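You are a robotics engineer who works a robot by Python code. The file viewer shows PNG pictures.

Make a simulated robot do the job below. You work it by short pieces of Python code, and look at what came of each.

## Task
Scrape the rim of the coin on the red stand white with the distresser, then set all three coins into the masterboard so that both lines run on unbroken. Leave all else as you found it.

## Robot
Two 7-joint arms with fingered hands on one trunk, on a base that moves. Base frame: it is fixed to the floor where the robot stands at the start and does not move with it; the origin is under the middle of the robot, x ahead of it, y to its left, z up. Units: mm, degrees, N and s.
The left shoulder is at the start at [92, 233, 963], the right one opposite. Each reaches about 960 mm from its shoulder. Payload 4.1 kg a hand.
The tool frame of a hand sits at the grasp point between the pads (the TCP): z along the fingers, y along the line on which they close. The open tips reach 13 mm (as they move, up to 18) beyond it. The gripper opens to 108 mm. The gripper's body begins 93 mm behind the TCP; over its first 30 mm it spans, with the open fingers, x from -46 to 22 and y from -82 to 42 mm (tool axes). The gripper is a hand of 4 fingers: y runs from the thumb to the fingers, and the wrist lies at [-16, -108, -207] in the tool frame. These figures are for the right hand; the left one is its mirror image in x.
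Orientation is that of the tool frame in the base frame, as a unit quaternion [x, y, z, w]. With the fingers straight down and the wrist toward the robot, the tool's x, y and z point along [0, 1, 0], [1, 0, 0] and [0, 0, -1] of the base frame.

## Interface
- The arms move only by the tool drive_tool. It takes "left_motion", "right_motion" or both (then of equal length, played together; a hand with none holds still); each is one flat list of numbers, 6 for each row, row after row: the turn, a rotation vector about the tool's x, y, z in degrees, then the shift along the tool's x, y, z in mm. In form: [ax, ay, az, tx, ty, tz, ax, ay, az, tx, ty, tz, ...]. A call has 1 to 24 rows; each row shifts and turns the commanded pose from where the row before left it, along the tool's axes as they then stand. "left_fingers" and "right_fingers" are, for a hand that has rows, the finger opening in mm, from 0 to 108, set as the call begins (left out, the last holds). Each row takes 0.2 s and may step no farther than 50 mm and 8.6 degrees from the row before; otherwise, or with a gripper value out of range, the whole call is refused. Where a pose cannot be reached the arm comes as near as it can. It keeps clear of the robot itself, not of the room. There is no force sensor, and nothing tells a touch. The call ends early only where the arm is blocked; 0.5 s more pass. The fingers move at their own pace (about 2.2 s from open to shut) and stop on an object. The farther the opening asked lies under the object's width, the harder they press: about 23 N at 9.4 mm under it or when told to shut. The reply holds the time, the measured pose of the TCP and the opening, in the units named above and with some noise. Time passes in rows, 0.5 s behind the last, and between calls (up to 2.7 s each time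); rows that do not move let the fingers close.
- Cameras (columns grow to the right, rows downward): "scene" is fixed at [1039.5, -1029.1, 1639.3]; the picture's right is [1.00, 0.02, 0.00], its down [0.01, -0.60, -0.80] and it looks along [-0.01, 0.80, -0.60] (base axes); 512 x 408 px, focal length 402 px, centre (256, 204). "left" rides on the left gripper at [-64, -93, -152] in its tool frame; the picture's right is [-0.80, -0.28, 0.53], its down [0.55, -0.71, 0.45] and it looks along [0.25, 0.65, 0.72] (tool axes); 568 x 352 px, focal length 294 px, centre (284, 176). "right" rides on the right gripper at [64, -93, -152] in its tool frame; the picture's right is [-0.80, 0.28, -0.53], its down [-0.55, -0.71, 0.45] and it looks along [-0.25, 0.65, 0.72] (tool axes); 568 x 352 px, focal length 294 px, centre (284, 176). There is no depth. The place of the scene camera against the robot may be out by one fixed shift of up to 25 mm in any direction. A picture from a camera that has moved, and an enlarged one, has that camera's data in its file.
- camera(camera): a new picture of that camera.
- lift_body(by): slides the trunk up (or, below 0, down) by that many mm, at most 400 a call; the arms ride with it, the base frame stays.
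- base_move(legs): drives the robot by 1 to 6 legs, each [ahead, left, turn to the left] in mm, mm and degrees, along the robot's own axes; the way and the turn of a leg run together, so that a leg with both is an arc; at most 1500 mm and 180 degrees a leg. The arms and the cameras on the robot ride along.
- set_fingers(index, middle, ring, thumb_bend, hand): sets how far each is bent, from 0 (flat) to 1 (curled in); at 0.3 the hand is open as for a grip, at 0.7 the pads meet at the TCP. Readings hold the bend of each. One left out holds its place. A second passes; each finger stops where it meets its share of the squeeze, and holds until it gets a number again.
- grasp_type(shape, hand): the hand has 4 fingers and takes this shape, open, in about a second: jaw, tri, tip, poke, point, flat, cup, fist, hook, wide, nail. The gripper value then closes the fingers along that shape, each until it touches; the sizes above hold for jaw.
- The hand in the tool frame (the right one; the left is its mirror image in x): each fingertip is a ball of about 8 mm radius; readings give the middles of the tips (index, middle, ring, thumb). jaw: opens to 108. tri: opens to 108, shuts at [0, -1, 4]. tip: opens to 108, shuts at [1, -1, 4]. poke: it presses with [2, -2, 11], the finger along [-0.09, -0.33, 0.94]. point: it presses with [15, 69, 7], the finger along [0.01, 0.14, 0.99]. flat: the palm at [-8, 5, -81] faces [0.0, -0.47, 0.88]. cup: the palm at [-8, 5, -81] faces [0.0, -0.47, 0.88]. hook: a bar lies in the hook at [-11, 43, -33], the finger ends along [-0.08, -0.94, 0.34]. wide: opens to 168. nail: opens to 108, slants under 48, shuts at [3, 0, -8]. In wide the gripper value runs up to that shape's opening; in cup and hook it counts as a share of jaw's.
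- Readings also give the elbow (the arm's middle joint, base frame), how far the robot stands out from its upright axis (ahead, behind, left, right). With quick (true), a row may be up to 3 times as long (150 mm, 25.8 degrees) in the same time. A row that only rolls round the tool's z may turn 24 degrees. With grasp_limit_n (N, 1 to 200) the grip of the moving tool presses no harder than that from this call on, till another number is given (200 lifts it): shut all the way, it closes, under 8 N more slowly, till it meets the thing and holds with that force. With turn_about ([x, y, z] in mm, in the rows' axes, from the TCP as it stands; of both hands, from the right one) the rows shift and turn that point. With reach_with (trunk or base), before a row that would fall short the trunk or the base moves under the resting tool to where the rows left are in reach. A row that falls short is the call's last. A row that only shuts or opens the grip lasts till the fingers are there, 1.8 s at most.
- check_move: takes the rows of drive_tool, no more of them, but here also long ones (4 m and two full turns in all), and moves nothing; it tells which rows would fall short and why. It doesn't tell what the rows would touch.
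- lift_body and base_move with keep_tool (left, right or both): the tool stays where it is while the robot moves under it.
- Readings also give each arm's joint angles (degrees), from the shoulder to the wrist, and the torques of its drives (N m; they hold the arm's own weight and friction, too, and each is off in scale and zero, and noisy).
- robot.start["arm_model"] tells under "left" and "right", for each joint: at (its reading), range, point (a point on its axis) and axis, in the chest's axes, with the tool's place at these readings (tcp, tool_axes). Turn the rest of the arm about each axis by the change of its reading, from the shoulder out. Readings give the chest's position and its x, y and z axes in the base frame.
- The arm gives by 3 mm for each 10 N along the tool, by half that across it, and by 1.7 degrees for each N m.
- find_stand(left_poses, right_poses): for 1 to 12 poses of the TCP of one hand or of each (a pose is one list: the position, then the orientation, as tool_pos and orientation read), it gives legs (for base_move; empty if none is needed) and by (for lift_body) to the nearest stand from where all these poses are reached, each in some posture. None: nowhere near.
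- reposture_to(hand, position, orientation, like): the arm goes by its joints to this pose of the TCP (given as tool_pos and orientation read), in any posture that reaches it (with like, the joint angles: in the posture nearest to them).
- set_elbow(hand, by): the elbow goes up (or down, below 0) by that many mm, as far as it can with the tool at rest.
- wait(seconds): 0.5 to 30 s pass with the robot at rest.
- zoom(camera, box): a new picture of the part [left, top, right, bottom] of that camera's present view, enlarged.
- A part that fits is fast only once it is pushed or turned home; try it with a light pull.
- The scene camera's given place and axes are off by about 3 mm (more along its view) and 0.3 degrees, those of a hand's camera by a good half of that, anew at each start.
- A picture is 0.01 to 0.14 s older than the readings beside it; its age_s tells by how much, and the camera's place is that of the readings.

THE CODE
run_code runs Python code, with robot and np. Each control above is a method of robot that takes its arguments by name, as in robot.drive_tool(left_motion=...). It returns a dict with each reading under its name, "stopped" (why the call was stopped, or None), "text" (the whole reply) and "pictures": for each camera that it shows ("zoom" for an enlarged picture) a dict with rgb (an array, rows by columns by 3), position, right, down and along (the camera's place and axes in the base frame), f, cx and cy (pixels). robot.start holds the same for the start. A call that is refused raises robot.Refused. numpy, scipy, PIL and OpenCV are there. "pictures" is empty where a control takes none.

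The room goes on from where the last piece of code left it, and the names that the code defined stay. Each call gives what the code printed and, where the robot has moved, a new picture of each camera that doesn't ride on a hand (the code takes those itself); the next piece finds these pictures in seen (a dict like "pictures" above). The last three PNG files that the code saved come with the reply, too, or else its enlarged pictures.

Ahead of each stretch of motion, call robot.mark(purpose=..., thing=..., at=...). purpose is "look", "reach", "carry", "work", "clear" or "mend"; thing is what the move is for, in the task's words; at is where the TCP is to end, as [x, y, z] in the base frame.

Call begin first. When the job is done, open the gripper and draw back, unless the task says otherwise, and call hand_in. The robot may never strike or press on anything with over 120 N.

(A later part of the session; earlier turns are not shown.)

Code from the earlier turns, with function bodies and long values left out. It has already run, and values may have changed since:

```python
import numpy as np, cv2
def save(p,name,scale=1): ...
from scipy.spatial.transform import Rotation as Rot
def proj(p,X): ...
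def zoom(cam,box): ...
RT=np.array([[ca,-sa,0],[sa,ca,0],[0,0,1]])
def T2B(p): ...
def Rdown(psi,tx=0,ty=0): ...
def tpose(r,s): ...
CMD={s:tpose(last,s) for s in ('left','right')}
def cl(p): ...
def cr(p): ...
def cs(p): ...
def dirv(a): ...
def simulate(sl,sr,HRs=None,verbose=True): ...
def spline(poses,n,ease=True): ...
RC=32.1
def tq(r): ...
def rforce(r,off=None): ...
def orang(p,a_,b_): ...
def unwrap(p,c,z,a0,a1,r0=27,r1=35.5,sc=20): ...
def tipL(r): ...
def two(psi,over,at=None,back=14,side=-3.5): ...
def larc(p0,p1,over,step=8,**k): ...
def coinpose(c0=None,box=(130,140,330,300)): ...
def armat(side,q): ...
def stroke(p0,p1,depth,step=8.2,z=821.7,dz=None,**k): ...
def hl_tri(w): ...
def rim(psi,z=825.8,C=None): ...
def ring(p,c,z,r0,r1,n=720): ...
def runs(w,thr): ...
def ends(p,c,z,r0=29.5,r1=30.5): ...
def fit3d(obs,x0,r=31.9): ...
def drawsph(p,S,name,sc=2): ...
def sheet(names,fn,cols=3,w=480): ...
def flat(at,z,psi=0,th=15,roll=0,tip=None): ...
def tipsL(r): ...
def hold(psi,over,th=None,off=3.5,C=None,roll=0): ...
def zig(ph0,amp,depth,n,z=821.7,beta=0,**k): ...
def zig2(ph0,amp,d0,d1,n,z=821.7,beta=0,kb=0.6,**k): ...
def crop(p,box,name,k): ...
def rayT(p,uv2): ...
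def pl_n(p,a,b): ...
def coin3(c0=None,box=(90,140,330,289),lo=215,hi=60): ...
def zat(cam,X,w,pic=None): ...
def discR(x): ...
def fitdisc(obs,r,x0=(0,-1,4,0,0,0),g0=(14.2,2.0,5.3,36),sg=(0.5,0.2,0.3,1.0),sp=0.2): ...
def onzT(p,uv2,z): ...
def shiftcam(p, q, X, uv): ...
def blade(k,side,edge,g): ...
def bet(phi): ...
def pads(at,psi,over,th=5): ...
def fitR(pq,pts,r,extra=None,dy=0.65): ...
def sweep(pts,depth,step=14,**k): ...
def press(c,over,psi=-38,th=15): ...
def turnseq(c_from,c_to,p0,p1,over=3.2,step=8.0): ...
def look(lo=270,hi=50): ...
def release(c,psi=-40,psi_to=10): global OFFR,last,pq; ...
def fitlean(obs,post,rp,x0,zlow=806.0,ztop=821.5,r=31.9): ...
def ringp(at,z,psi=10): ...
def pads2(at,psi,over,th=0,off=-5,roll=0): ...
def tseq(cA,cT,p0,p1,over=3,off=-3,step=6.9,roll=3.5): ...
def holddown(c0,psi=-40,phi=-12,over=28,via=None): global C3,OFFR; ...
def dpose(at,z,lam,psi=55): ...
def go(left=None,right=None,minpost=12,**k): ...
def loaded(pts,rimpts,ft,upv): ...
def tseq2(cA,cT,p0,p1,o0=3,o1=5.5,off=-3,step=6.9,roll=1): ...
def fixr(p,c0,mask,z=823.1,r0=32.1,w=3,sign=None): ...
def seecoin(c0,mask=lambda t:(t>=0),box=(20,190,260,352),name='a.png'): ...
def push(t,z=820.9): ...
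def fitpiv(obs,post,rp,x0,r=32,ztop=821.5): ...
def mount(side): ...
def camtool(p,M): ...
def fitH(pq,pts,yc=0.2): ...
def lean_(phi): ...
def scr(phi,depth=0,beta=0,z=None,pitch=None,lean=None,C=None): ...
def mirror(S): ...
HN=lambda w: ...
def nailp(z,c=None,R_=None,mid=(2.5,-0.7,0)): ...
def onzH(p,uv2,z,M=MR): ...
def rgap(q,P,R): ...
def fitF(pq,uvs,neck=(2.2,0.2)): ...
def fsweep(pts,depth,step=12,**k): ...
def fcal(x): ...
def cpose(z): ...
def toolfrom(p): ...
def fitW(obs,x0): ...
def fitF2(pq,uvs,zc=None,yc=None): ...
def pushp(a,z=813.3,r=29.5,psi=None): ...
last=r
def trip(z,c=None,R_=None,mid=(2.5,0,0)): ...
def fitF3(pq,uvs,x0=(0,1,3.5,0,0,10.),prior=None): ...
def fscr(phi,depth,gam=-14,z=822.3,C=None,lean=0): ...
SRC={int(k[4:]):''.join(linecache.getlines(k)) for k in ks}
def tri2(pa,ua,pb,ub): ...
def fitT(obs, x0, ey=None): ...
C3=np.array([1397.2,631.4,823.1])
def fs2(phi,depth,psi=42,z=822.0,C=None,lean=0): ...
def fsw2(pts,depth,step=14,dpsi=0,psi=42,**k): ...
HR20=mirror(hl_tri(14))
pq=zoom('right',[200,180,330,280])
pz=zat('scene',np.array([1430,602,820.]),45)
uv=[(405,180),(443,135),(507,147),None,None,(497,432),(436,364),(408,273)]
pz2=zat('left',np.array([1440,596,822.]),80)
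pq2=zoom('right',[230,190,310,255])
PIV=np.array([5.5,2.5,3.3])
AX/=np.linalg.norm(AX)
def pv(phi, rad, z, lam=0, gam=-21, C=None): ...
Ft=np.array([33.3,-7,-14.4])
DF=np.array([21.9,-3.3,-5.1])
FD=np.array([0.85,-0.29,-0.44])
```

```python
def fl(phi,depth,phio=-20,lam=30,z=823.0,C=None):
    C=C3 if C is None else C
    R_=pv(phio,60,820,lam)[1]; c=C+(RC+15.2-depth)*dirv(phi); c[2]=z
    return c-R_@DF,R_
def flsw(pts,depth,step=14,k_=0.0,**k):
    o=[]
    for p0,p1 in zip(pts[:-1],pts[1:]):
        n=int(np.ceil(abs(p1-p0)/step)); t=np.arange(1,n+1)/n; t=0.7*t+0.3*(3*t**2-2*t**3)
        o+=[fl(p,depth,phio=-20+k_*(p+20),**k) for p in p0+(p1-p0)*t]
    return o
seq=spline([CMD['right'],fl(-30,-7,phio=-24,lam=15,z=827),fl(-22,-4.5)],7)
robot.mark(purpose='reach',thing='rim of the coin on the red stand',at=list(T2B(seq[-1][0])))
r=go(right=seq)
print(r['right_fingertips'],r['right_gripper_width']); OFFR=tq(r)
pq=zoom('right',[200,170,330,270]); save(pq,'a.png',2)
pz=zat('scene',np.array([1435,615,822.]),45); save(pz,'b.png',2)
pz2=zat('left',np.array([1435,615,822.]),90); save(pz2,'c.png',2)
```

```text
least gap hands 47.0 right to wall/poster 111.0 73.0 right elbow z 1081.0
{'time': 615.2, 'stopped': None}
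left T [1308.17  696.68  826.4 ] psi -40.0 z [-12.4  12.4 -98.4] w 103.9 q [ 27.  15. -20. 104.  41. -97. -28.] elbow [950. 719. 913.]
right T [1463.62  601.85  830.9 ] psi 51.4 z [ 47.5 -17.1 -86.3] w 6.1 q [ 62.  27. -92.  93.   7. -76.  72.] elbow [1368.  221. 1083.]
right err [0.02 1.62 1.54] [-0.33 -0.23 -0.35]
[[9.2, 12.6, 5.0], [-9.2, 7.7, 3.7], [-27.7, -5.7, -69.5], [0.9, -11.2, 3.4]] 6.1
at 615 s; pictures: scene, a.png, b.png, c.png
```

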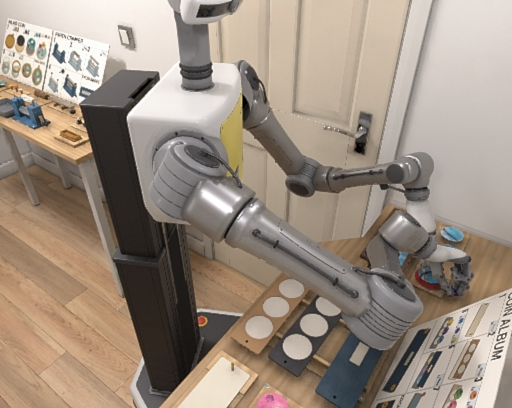

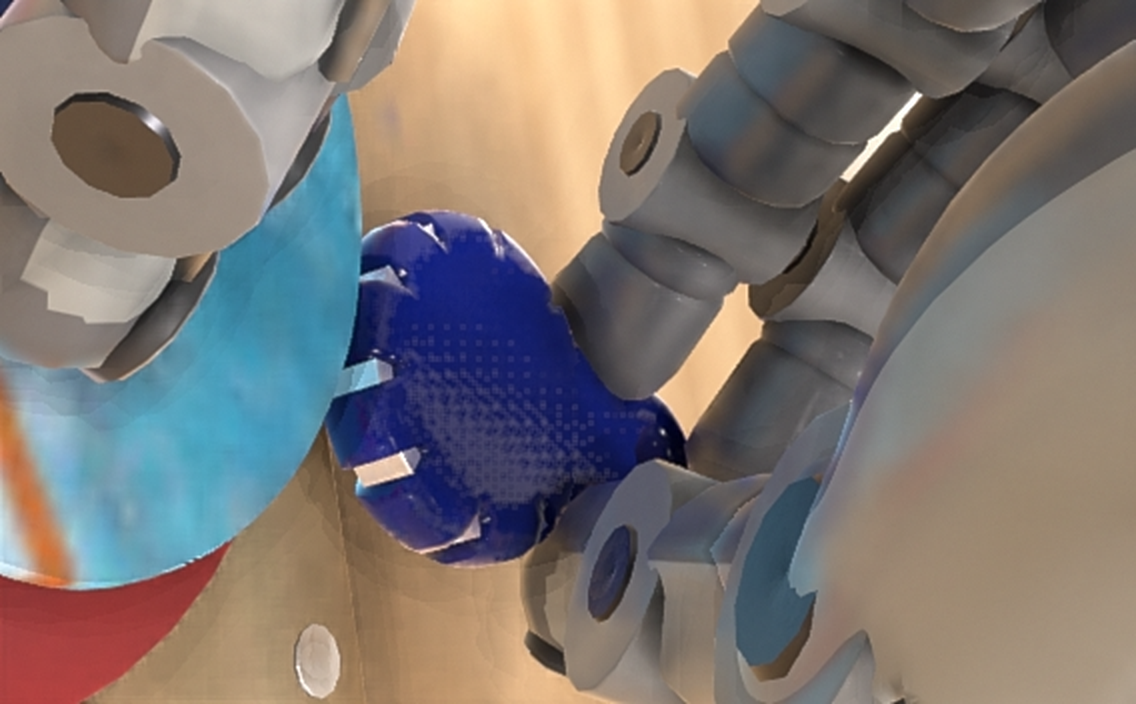

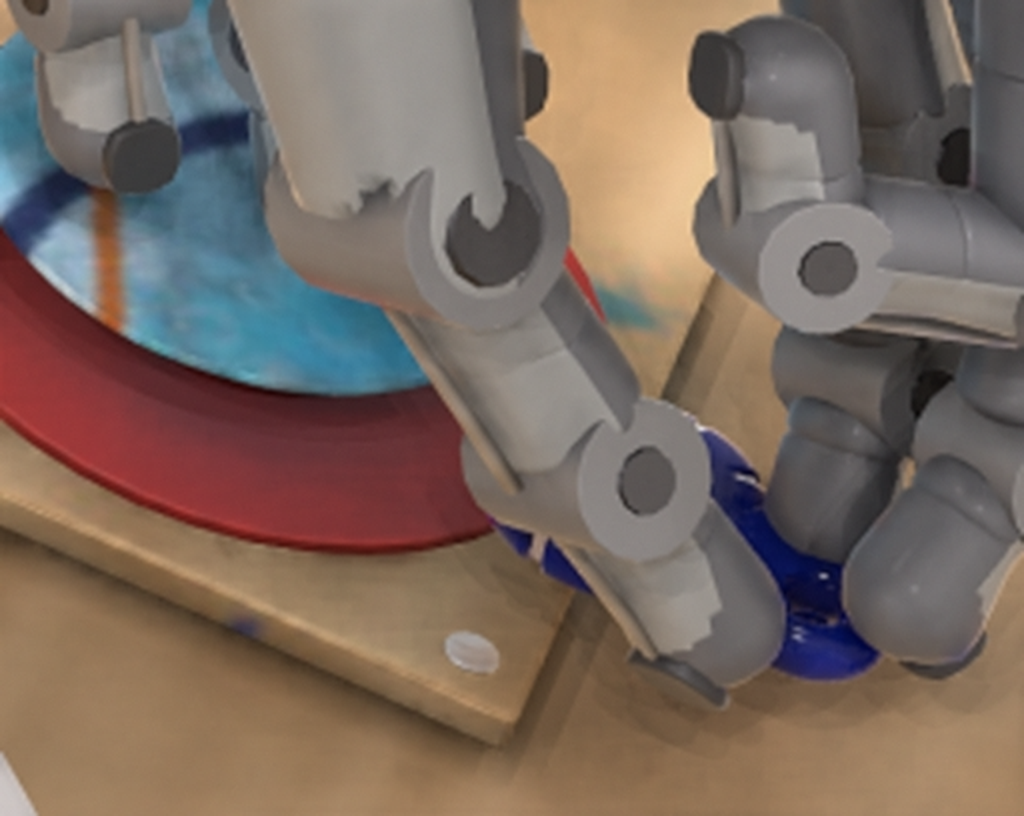

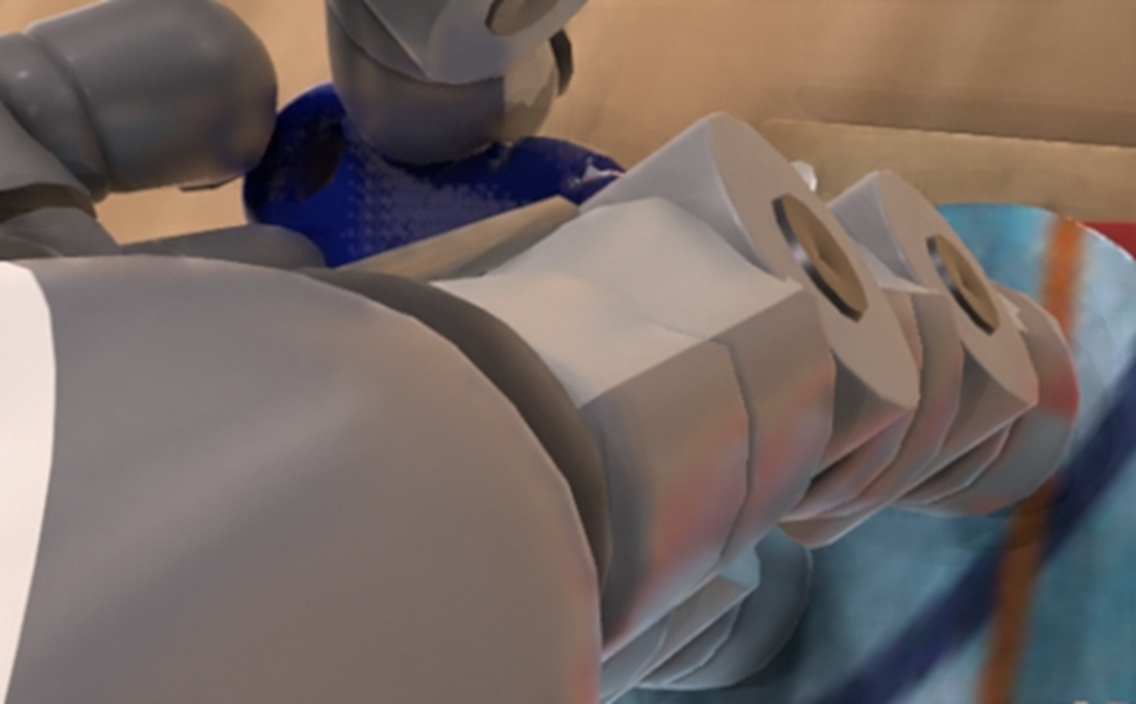

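```python
uv=[(390,274),(430,232),(497,238),(553,303),(543,512),(476,530),(410,461),(383,370)]
x=fitT([(cr(pq),uv+[None]),(cs(pz),[None,None,None,(745,480),(543,540),None,None,None,(812,612)]),(cl(pz2),[None]*8+[(317,148)])],[19,-1,0,0,20,0.])
x2=fitT([(cr(pq),uv+[None])],[19,-1,0,0,20,0.])
P,R=tpose(last,'right')
for x_ in (x,x2):
    R_=Rot.from_rotvec(np.radians(x_[3:])).as_matrix(); print('balls in tool',((np.array(last['right_fingertips'])-x_[:3])@R_).round(1)[[0,1,3]].tolist(),'front T',(P+R@(x_[:3]+15.2*R_[:,0])).round(1),(R@R_[:,0]).round(2))
```

```text
centre [22.7 -4.5 -0.1] rot [  5.9  20.7 -17.3] res 43.6 front dir [ 0.89 -0.27 -0.36] T [1446.5  612.4  819.5]
centre [23.4 -5.6 -2.1] rot [  4.5  22.7 -18.5] res 2.9 front dir [ 0.87 -0.29 -0.39] T [1444.4  612.4  820.7]
balls in tool [[-18.5, 12.3, -2.3], [-33.1, 1.9, -8.9], [-18.8, -12.9, -3.0]] front T [1432.8  618.5  817.1] [-0.9   0.4  -0.16]
balls in tool [[-20.6, 12.7, -1.2], [-34.7, 2.1, -8.4], [-20.2, -12.5, -2.4]] front T [1430.4  618.1  818.8] [-0.92  0.38 -0.13]
at 615 s; pictures: none, as the robot has not moved
```

```python
DF=np.array([23.0,-5.0,-1.0]); kk=dict(lam=27,z=822.4)
seq=[fl(-22,-3,**kk),fl(-22,0,**kk),fl(-24,3.5,**kk)]+flsw([-24,-50,6,-50,6,-50,-22],4.2,step=14.5,**kk)
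print(len(seq))
robot.mark(purpose='work',thing='rim of the coin on the red stand',at=list(T2B(seq[-1][0])))
r=go(right=seq,grasp_limit_n=7)
print(r['right_fingertips'],r['right_gripper_width'],rforce(r)[0])
pq=zoom('right',[170,170,330,290]); save(pq,'a.png',2)
pz=zat('scene',np.array([1425,612,822.]),45); save(pz,'b.png',2)
```

```text
23
least gap hands 35.0 right to wall/poster 129.0 99.0 right elbow z 1081.0
{'time': 620.3, 'stopped': None}
left T [1308.56  696.47  826.8 ] psi -39.9 z [-12.1  12.4 -98.5] w 103.9 q [ 27.  15. -20. 104.  41. -97. -28.] elbow [951. 718. 913.]
right T [1453.96  606.02  831.8 ] psi 50.8 z [ 43.1 -15.8 -88.8] w 0.0 q [ 63.  27. -91.  95.  10. -76.  72.] elbow [1370.  218. 1087.]
right err [-1.88  1.4  -0.24] [-0.43 -0.18 -0.45]
[[9.3, 6.5, 4.0], [-9.7, 1.6, 2.7], [-26.7, -5.3, -71.4], [2.1, -4.3, 2.0]] 0.0 [ 0.3 -0.9]
at 620 s; pictures: scene, a.png, b.png
```

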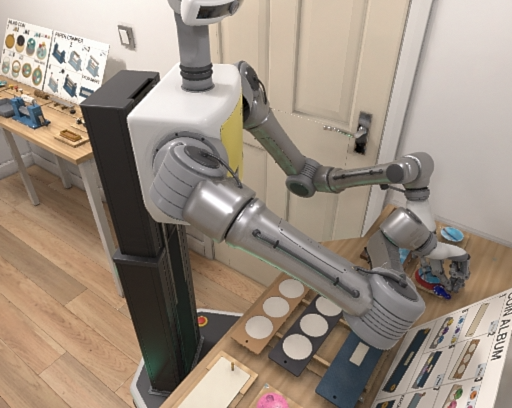

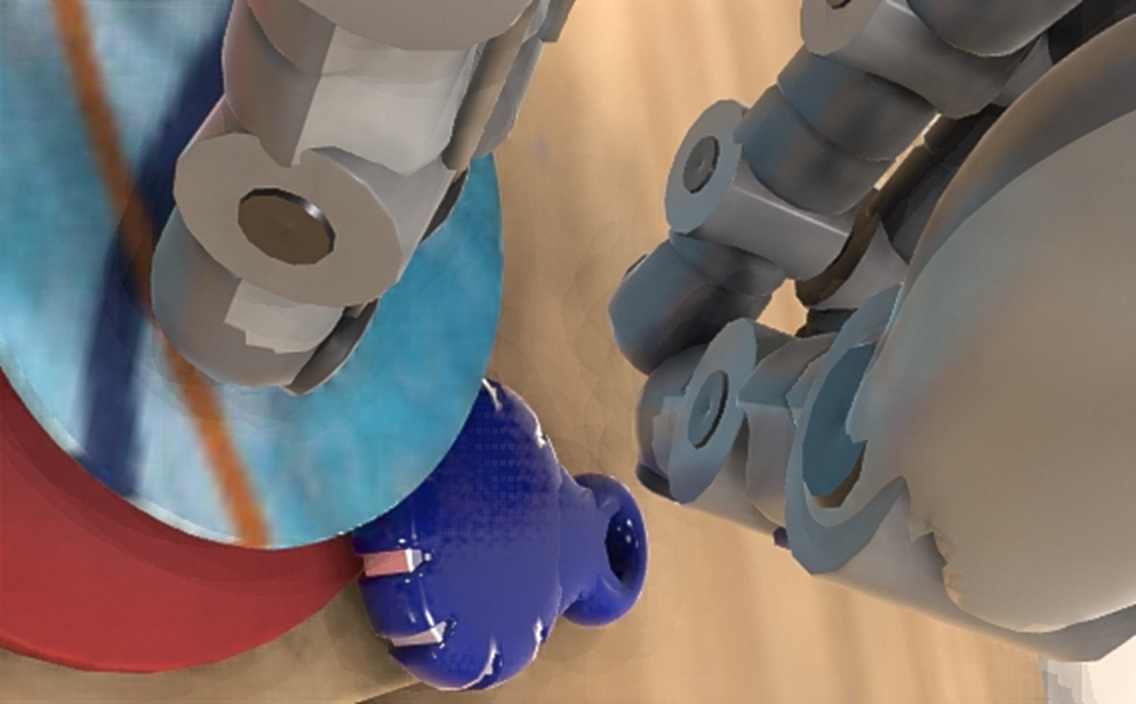

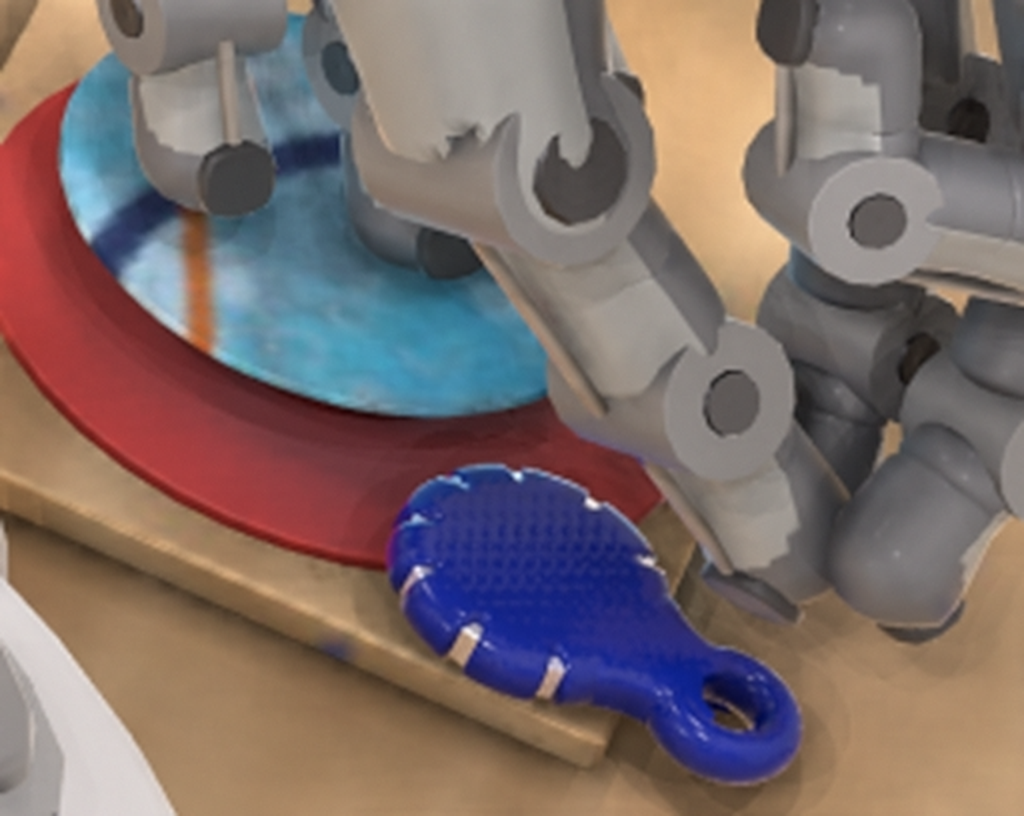

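```python
pics={k:v for k,v in globals().items() if isinstance(v,dict) and 'rgb' in v}
print(len(pics),[(k,v['rgb'].shape[:2],int(v['f'])) for k,v in pics.items()])
from PIL import Image
def sheet(keys,name,w=380):
    ims=[]
    for k in keys:
        a=Image.fromarray(pics[k]['rgb']); a=a.resize((w,int(w*0.62))); a=np.array(a); cv2.putText(a,k,(5,20),0,0.7,(255,255,0),2); ims.append(a)
    while len(ims)%4: ims.append(np.zeros_like(ims[0]))
    Image.fromarray(np.vstack([np.hstack(ims[i:i+4]) for i in range(0,len(ims),4)])).save(name)
ks_=[k for k,v in pics.items() if v['f']>500]
sheet(ks_[:20],'a.png'); 
if len(ks_)>20: sheet(ks_[20:40],'b.png')
if len(ks_)>40: sheet(ks_[40:60],'c.png')
```

```text
137 [('z1', (352, 568), 2071), ('L0', (352, 568), 294), ('p', (352, 568), 695), ('S0', (408, 512), 402), ('za', (408, 512), 4103), ('zb', (352, 568), 1438), ('z2', (352, 568), 1479), ('zB', (408, 512), 2248), ('zC', (408, 512), 2051), ('zD', (408, 512), 4103), ('qR', (352, 568), 835), ('L1', (352, 568), 294), ('R1', (352, 568), 294), ('zl', (352, 568), 1150), ('zr', (352, 568), 2301), ('zr2', (352, 568), 1392), ('zl3', (352, 568), 863), ('zl4', (352, 568), 2301), ('zj', (408, 512), 1094), ('Lx', (352, 568), 294), ('Rx_', (352, 568), 294), ('S2', (408, 512), 402), ('L2', (352, 568), 294), ('zd', (352, 568), 2071), ('zr3', (352, 568), 1345), ('zrb', (352, 568), 545), ('zl5', (352, 568), 928), ('s_', (408, 512), 5721), ('zl6', (352, 568), 739), ('zr6', (352, 568), 1726), ('zd2', (352, 568), 1035), ('zd3', (352, 568), 1035), ('zd4', (352, 568), 1035), ('zs', (408, 512), 3282), ('zd5', (352, 568), 1035), ('ps', (408, 512), 402), ('L4', (352, 568), 294), ('zd6', (352, 568), 1035), ('zs2', (408, 512), 3817), ('zr7', (352, 568), 1035), ('zl7', (352, 568), 681), ('zd7', (352, 568),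 1035), ('L5', (352, 568), 294), ('zr8', (352, 568), 1883), ('zl8', (352, 568), 739), ('zl9', (352, 568), 681), ('zr9', (352, 568), 1218), ('zr10', (352, 568), 1035), ('zr11', (352, 568), 1883), ('zd8', (352, 568), 1035), ('zr12', (352, 568), 1883), ('zd9', (352, 568), 1035), ('zl10', (352, 568), 739), ('zl11', (352, 568), 739), ('zl12', (352, 568), 575), ('zr13', (352, 568), 1294), ('zd10', (352, 568), 1035), ('zd11', (352, 568), 1035), ('zl13', (352, 568), 575), ('zr14', (352, 568), 1294), ('zs3', (408, 512), 4319), ('zd12', (352, 568), 1035), ('zl14', (352, 568), 575), ('zs4', (408, 512), 4319), ('zr15', (352, 568), 1294), ('zd13', (352, 568), 1035), ('zl15', (352, 568), 575), ('zs5', (408, 512), 4319), ('zl16', (352, 568), 1218), ('zr16', (352, 568), 1479), ('zd14', (352, 568), 1035), ('L6', (352, 568), 294), ('zd15', (352, 568), 863), ('zd16', (352, 568), 863), ('zd17', (352, 568), 863), ('zd18', (352, 568), 1035), ('zd19', (352, 568), 1035), ('zd20', (352, 568), 1035), ('zs6', (408, 512), 4103), ('zd21', (352, 568), 1035), ('zr17', (352, 568), 1479), ('zs7', (408, 512), 4103), ('zl17', (352, 568), 609), ('zs8', (408, 512), 2525), ('zl18', (352, 568), 517), ('zr18', (352, 568), 690), ('R7', (352, 568), 294), ('L7', (352, 568), 294), ('zh', (408, 512), 2525), ('L8', (352, 568), 294), ('R8', (352, 568), 294), ('L9', (352, 568), 294), ('R9', (352, 568), 294), ('zc3', (352, 568), 1035), ('zc2', (352, 568), 517), ('zlR', (352, 568), 863), ('zrR', (352, 568), 983), ('zsR', (408, 512), 3568), ('pL', (352, 568), 294), ('pR', (352, 568), 294), ('pk', (352, 568), 2387), ('pr', (352, 568), 294), ('L10', (352, 568), 294), ('R10', (352, 568), 294), ('pl', (352, 568), 294), ('z3', (352, 568), 2387), ('p_', (408, 512), 5721), ('Lz', (352, 568), 294), ('Rz_', (352, 568), 294), ('zn',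 (352, 568), 1726), ('z1b', (352, 568), 2959), ('z2b', (352, 568), 2725), ('z1c', (352, 568), 2959), ('z2c', (352, 568), 2725), ('p2', (352, 568), 1755), ('p3', (408, 512), 4119), ('p1', (352, 568), 1755), ('pz', (408, 512), 4559), ('pz2', (352, 568), 1849), ('pz3', (352, 568), 739), ('pS', (408, 512), 4681), ('qL_', (352, 568), 2353), ('qS_', (408, 512), 5660), ('qR_', (352, 568), 2785), ('pq', (352, 568), 863), ('pq0', (352, 568), 2071), ('p_before', (352, 568), 695), ('zb_', (408, 512), 1865), ('zh2', (408, 512), 2564), ('S0_', (408, 512), 402), ('qL_2', (352, 568), 756), ('qS', (408, 512), 2931), ('ps0', (408, 512), 402), ('pS2', (408, 512), 5149), ('ps_', (408, 512), 5660), ('pc', (352, 568), 1035), ('pq2', (352, 568), 1593)]
at 620 s; pictures: a.png, b.png, c.png
```

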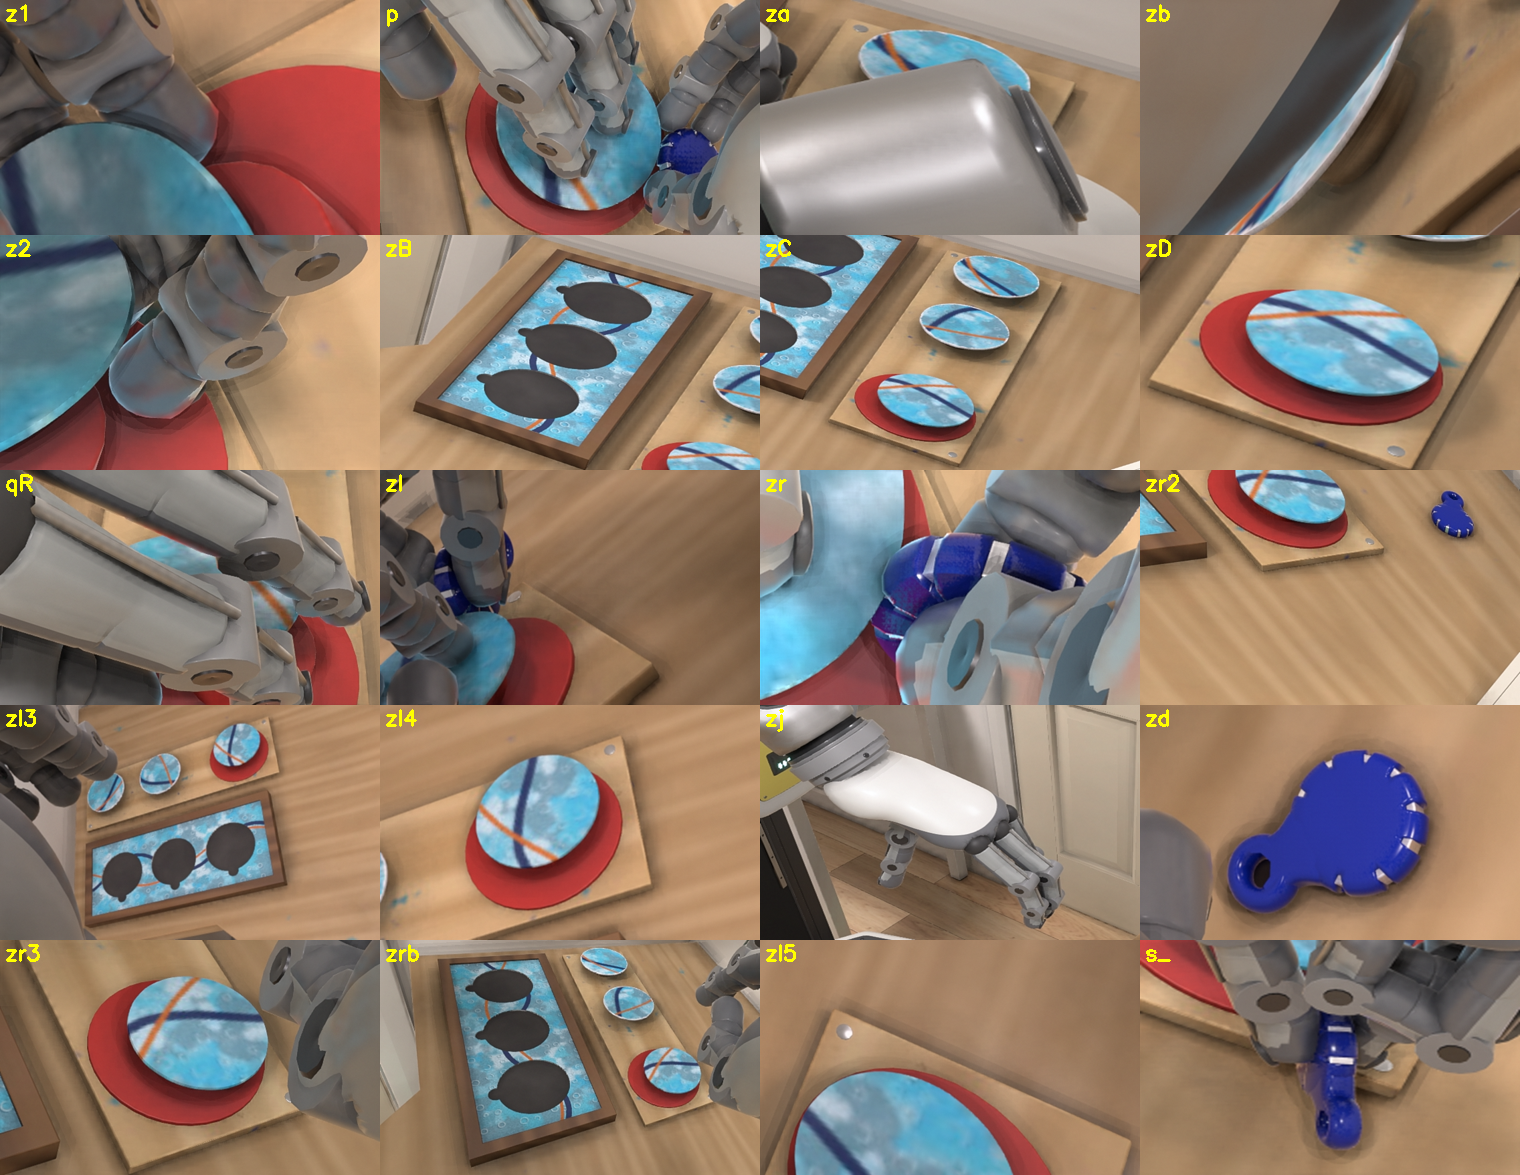

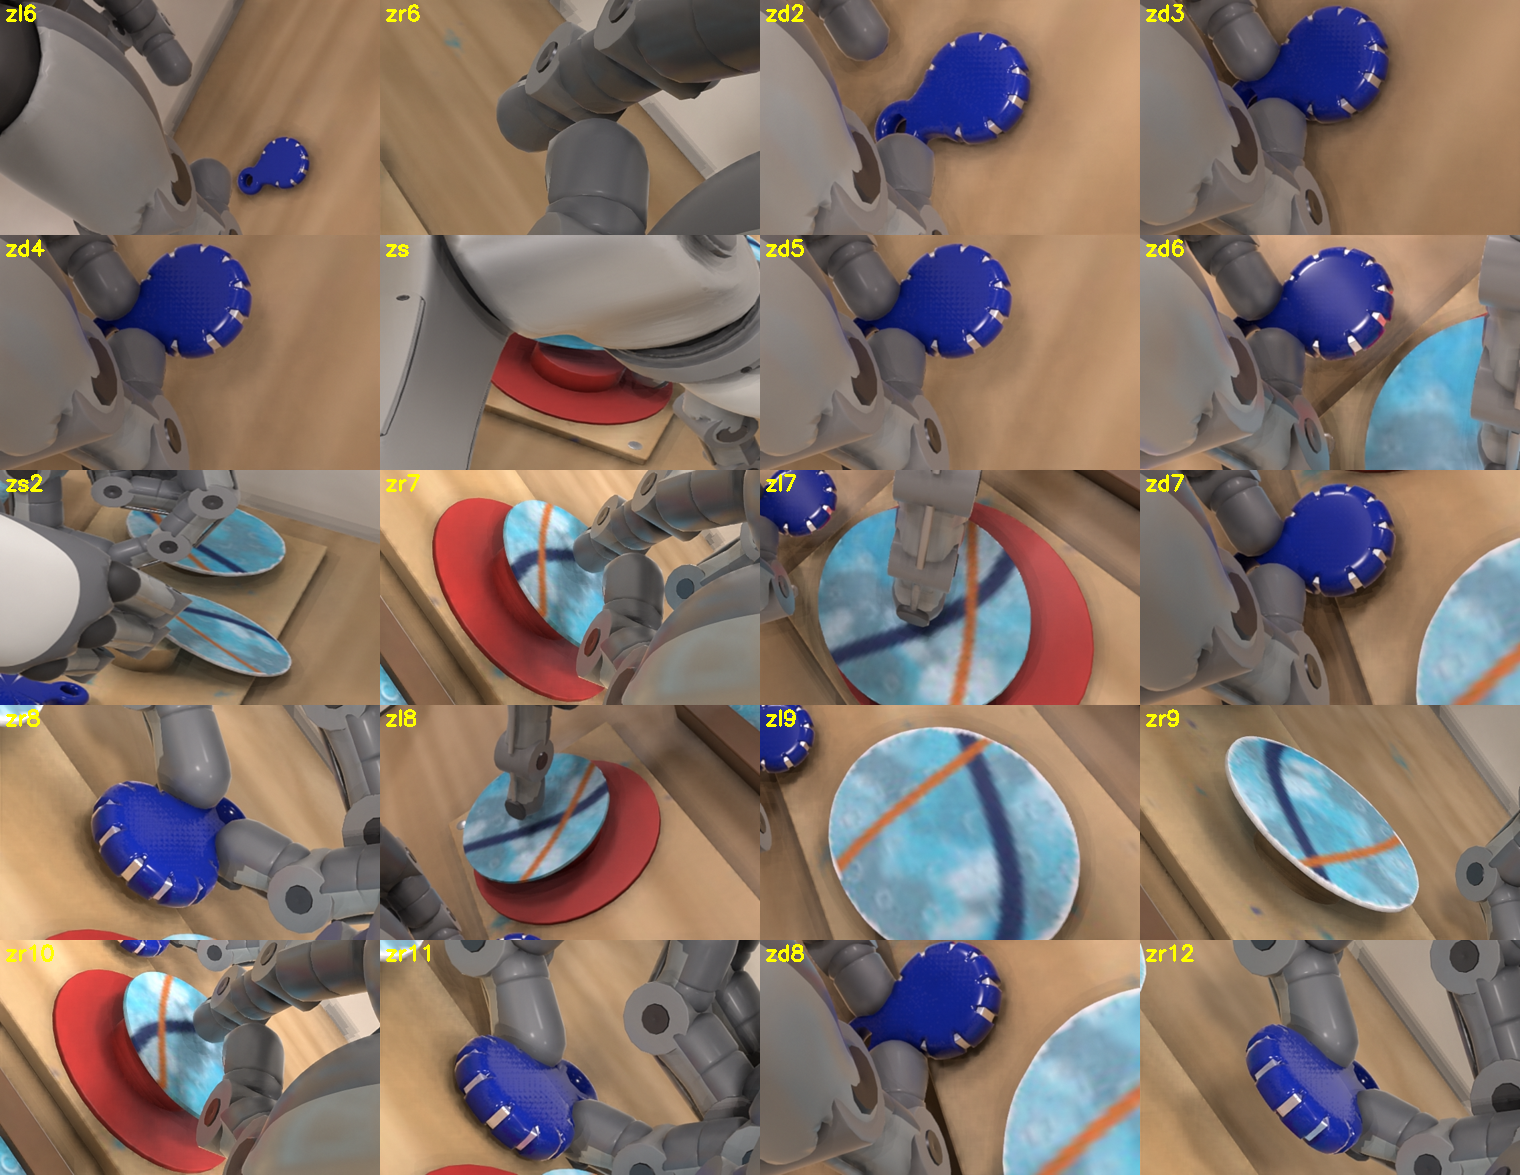

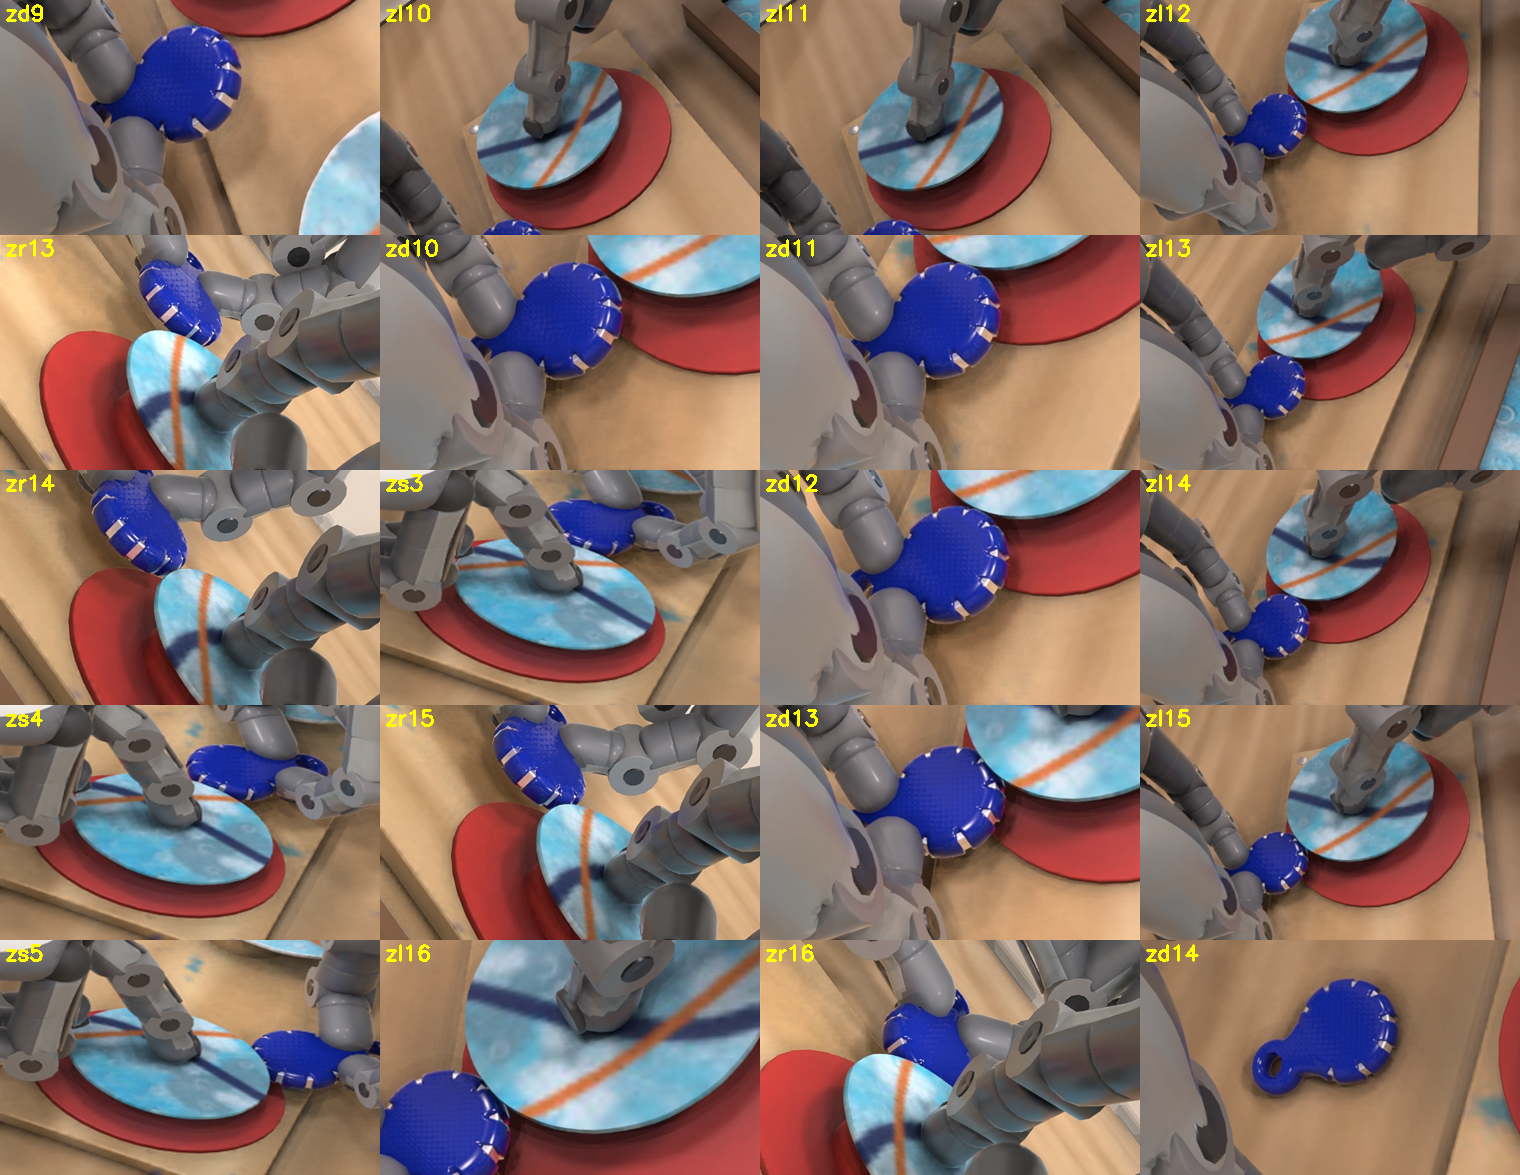

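```python
def rect(p,c,z=823.1,half=36,res=0.1,rot=0):
    g=np.arange(-half,half,res); U,V=np.meshgrid(g,g); ca,sa=np.cos(np.radians(rot)),np.sin(np.radians(rot))
    X=np.stack([c[0]+ca*(-V)-sa*(-U),c[1]+sa*(-V)+ca*(-U),np.full(U.shape,z)],-1)
    uv=proj(p,(RT@X.reshape(-1,3).T).T).reshape(*U.shape,2).astype(np.float32)
    return cv2.remap(p['rgb'],uv[...,0]-0.5,uv[...,1]-0.5,cv2.INTER_CUBIC)
a=rect(cs(pics['zD']),(1401.1,633.1)); b=rect(cl(pics['zl4']),(1401.1,633.1)); 
Image.fromarray(np.hstack([a,b])).save('a.png')
save(pics['zl9'],'b.png',2); save(pics['zl7'],'c.png',2)
```

```text
at 620 s; pictures: a.png, b.png, c.png
```

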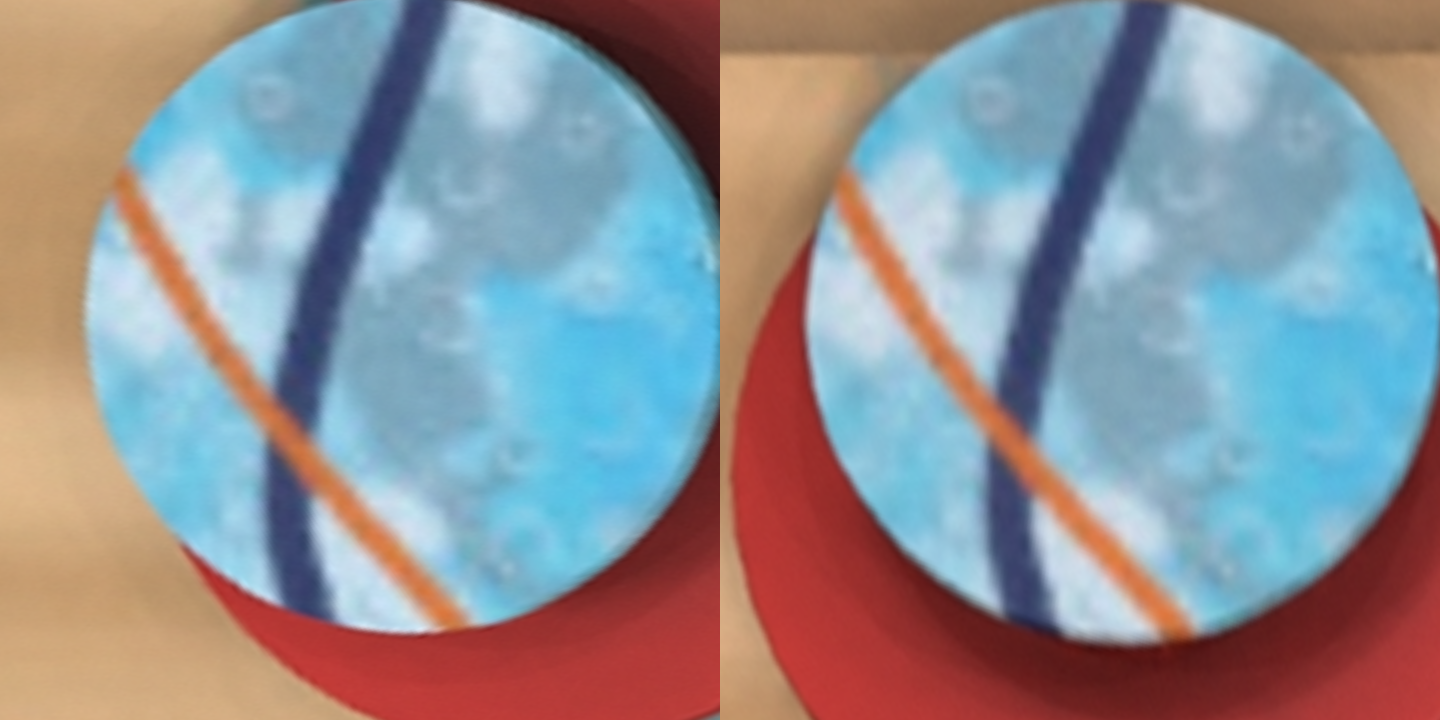

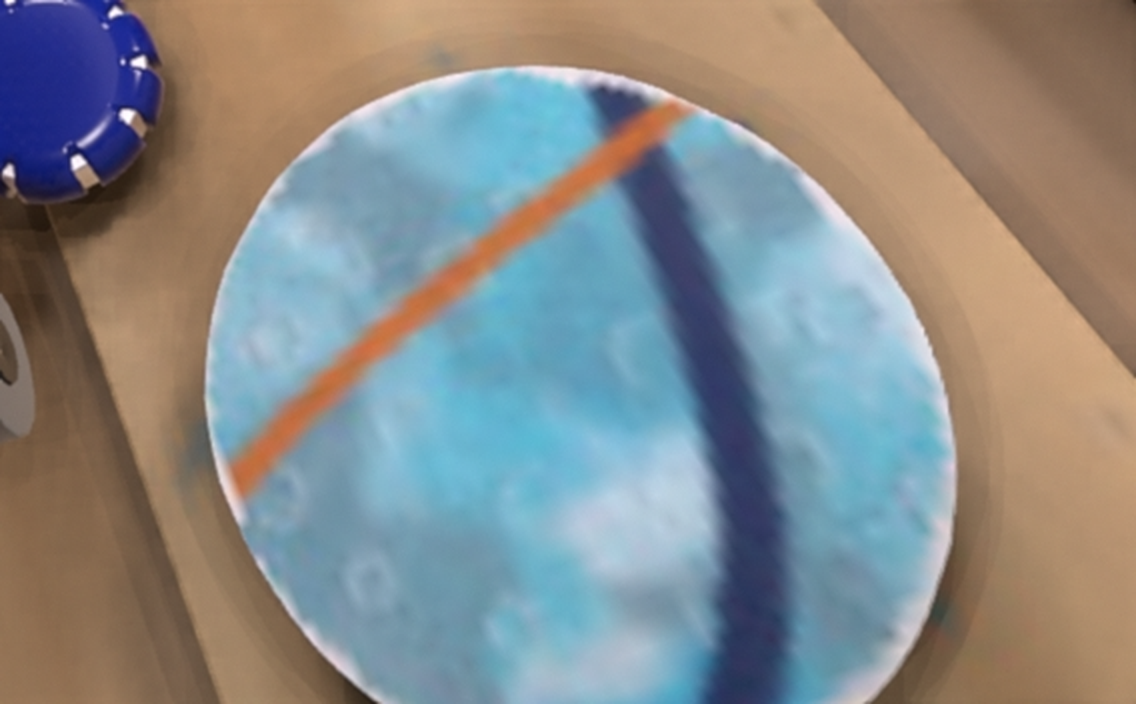

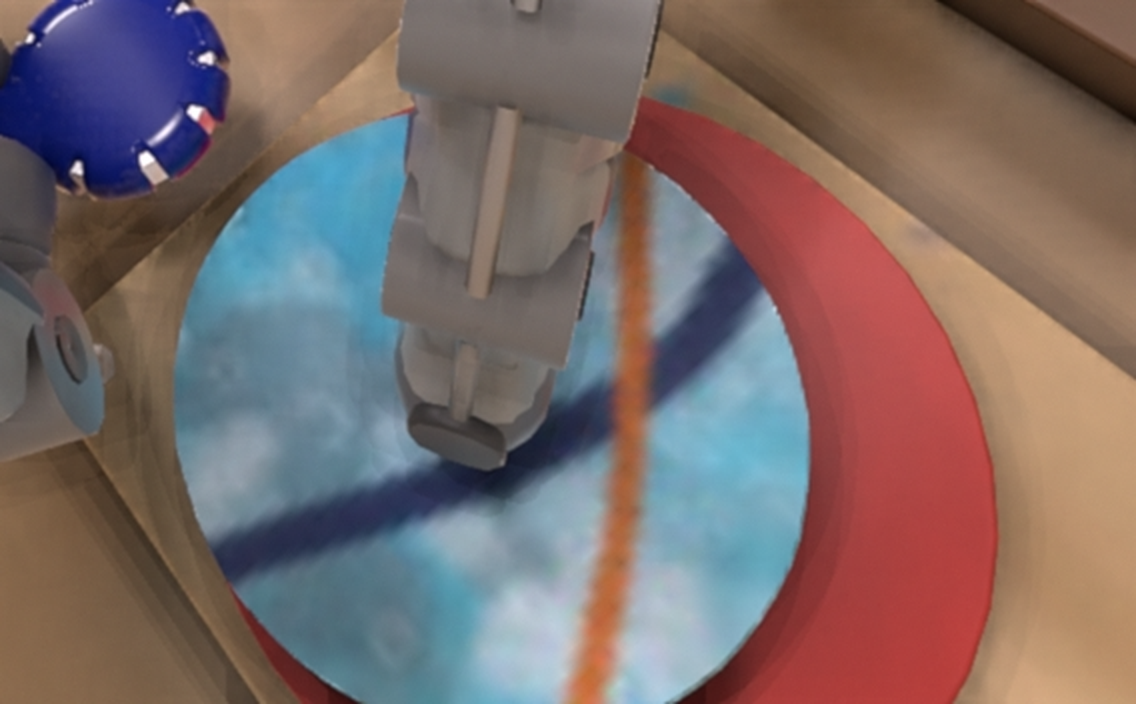

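```python
def unroll(p,c,rot,z=823.1,r0=25,r1=34,res=0.06):
    al=np.arange(0,360,0.25); rs=np.arange(r1,r0,-res); th=np.radians(al+rot)
    X=np.stack([c[0]+np.outer(rs,np.cos(th)),c[1]+np.outer(rs,np.sin(th)),np.full((len(rs),len(th)),z)],-1)
    uv=proj(p,(RT@X.reshape(-1,3).T).T).reshape(len(rs),len(th),2).astype(np.float32)
    return cv2.remap(p['rgb'],uv[...,0]-0.5,uv[...,1]-0.5,cv2.INTER_CUBIC)
pn=zoom('right',[140,170,260,285]); pn2=zat('scene',np.array([1400,625,822.]),45)
c_now,res_,n_=fixr(cr(pn),(1397.2,631.4),lambda t:(t>215)&(t<350)); print(c_now,res_,n_,ends(cr(pn),c_now,823.1))
c0a=fixr(cl(pics['zl4']),(1401.1,633.1),lambda t:t>=0,w=4.5)[0]; c0b=fixr(cs(pics['zD']),(1401.1,629),lambda t:(t>20)&(t<190),w=4.5)[0]; print(c0a,c0b,ends(cl(pics['zl4']),c0a,823.1),ends(cs(pics['zD']),c0b,823.1))
c_s=fixr(cs(pn2),(1397.2,631.4),lambda t:(t>150)&(t<215),w=2)[0]
rows=[unroll(cl(pics['zl4']),c0a,0),unroll(cs(pics['zD']),c0b,0),unroll(cr(pn),c_now,66.7),unroll(cs(pn2),c_now,66.7)]
Image.fromarray(np.vstack(rows)).save('a.png')
```

```text
[1396.87  632.03] 0.23 33 {'orange': [(256.4, 6.0)], 'blue': [(229.3, 8.5)]}
[1405.05  628.74] [1405.87  628.41] {'orange': [(66.1, 5.5), (188.1, 5.5)], 'blue': [(160.5, 7.5), (356.4, 7.0)]} {'orange': [(68.0, 6.5), (186.5, 6.0)], 'blue': [(159.5, 7.5), (357.0, 7.0)]}
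at 620 s; pictures: a.png
```

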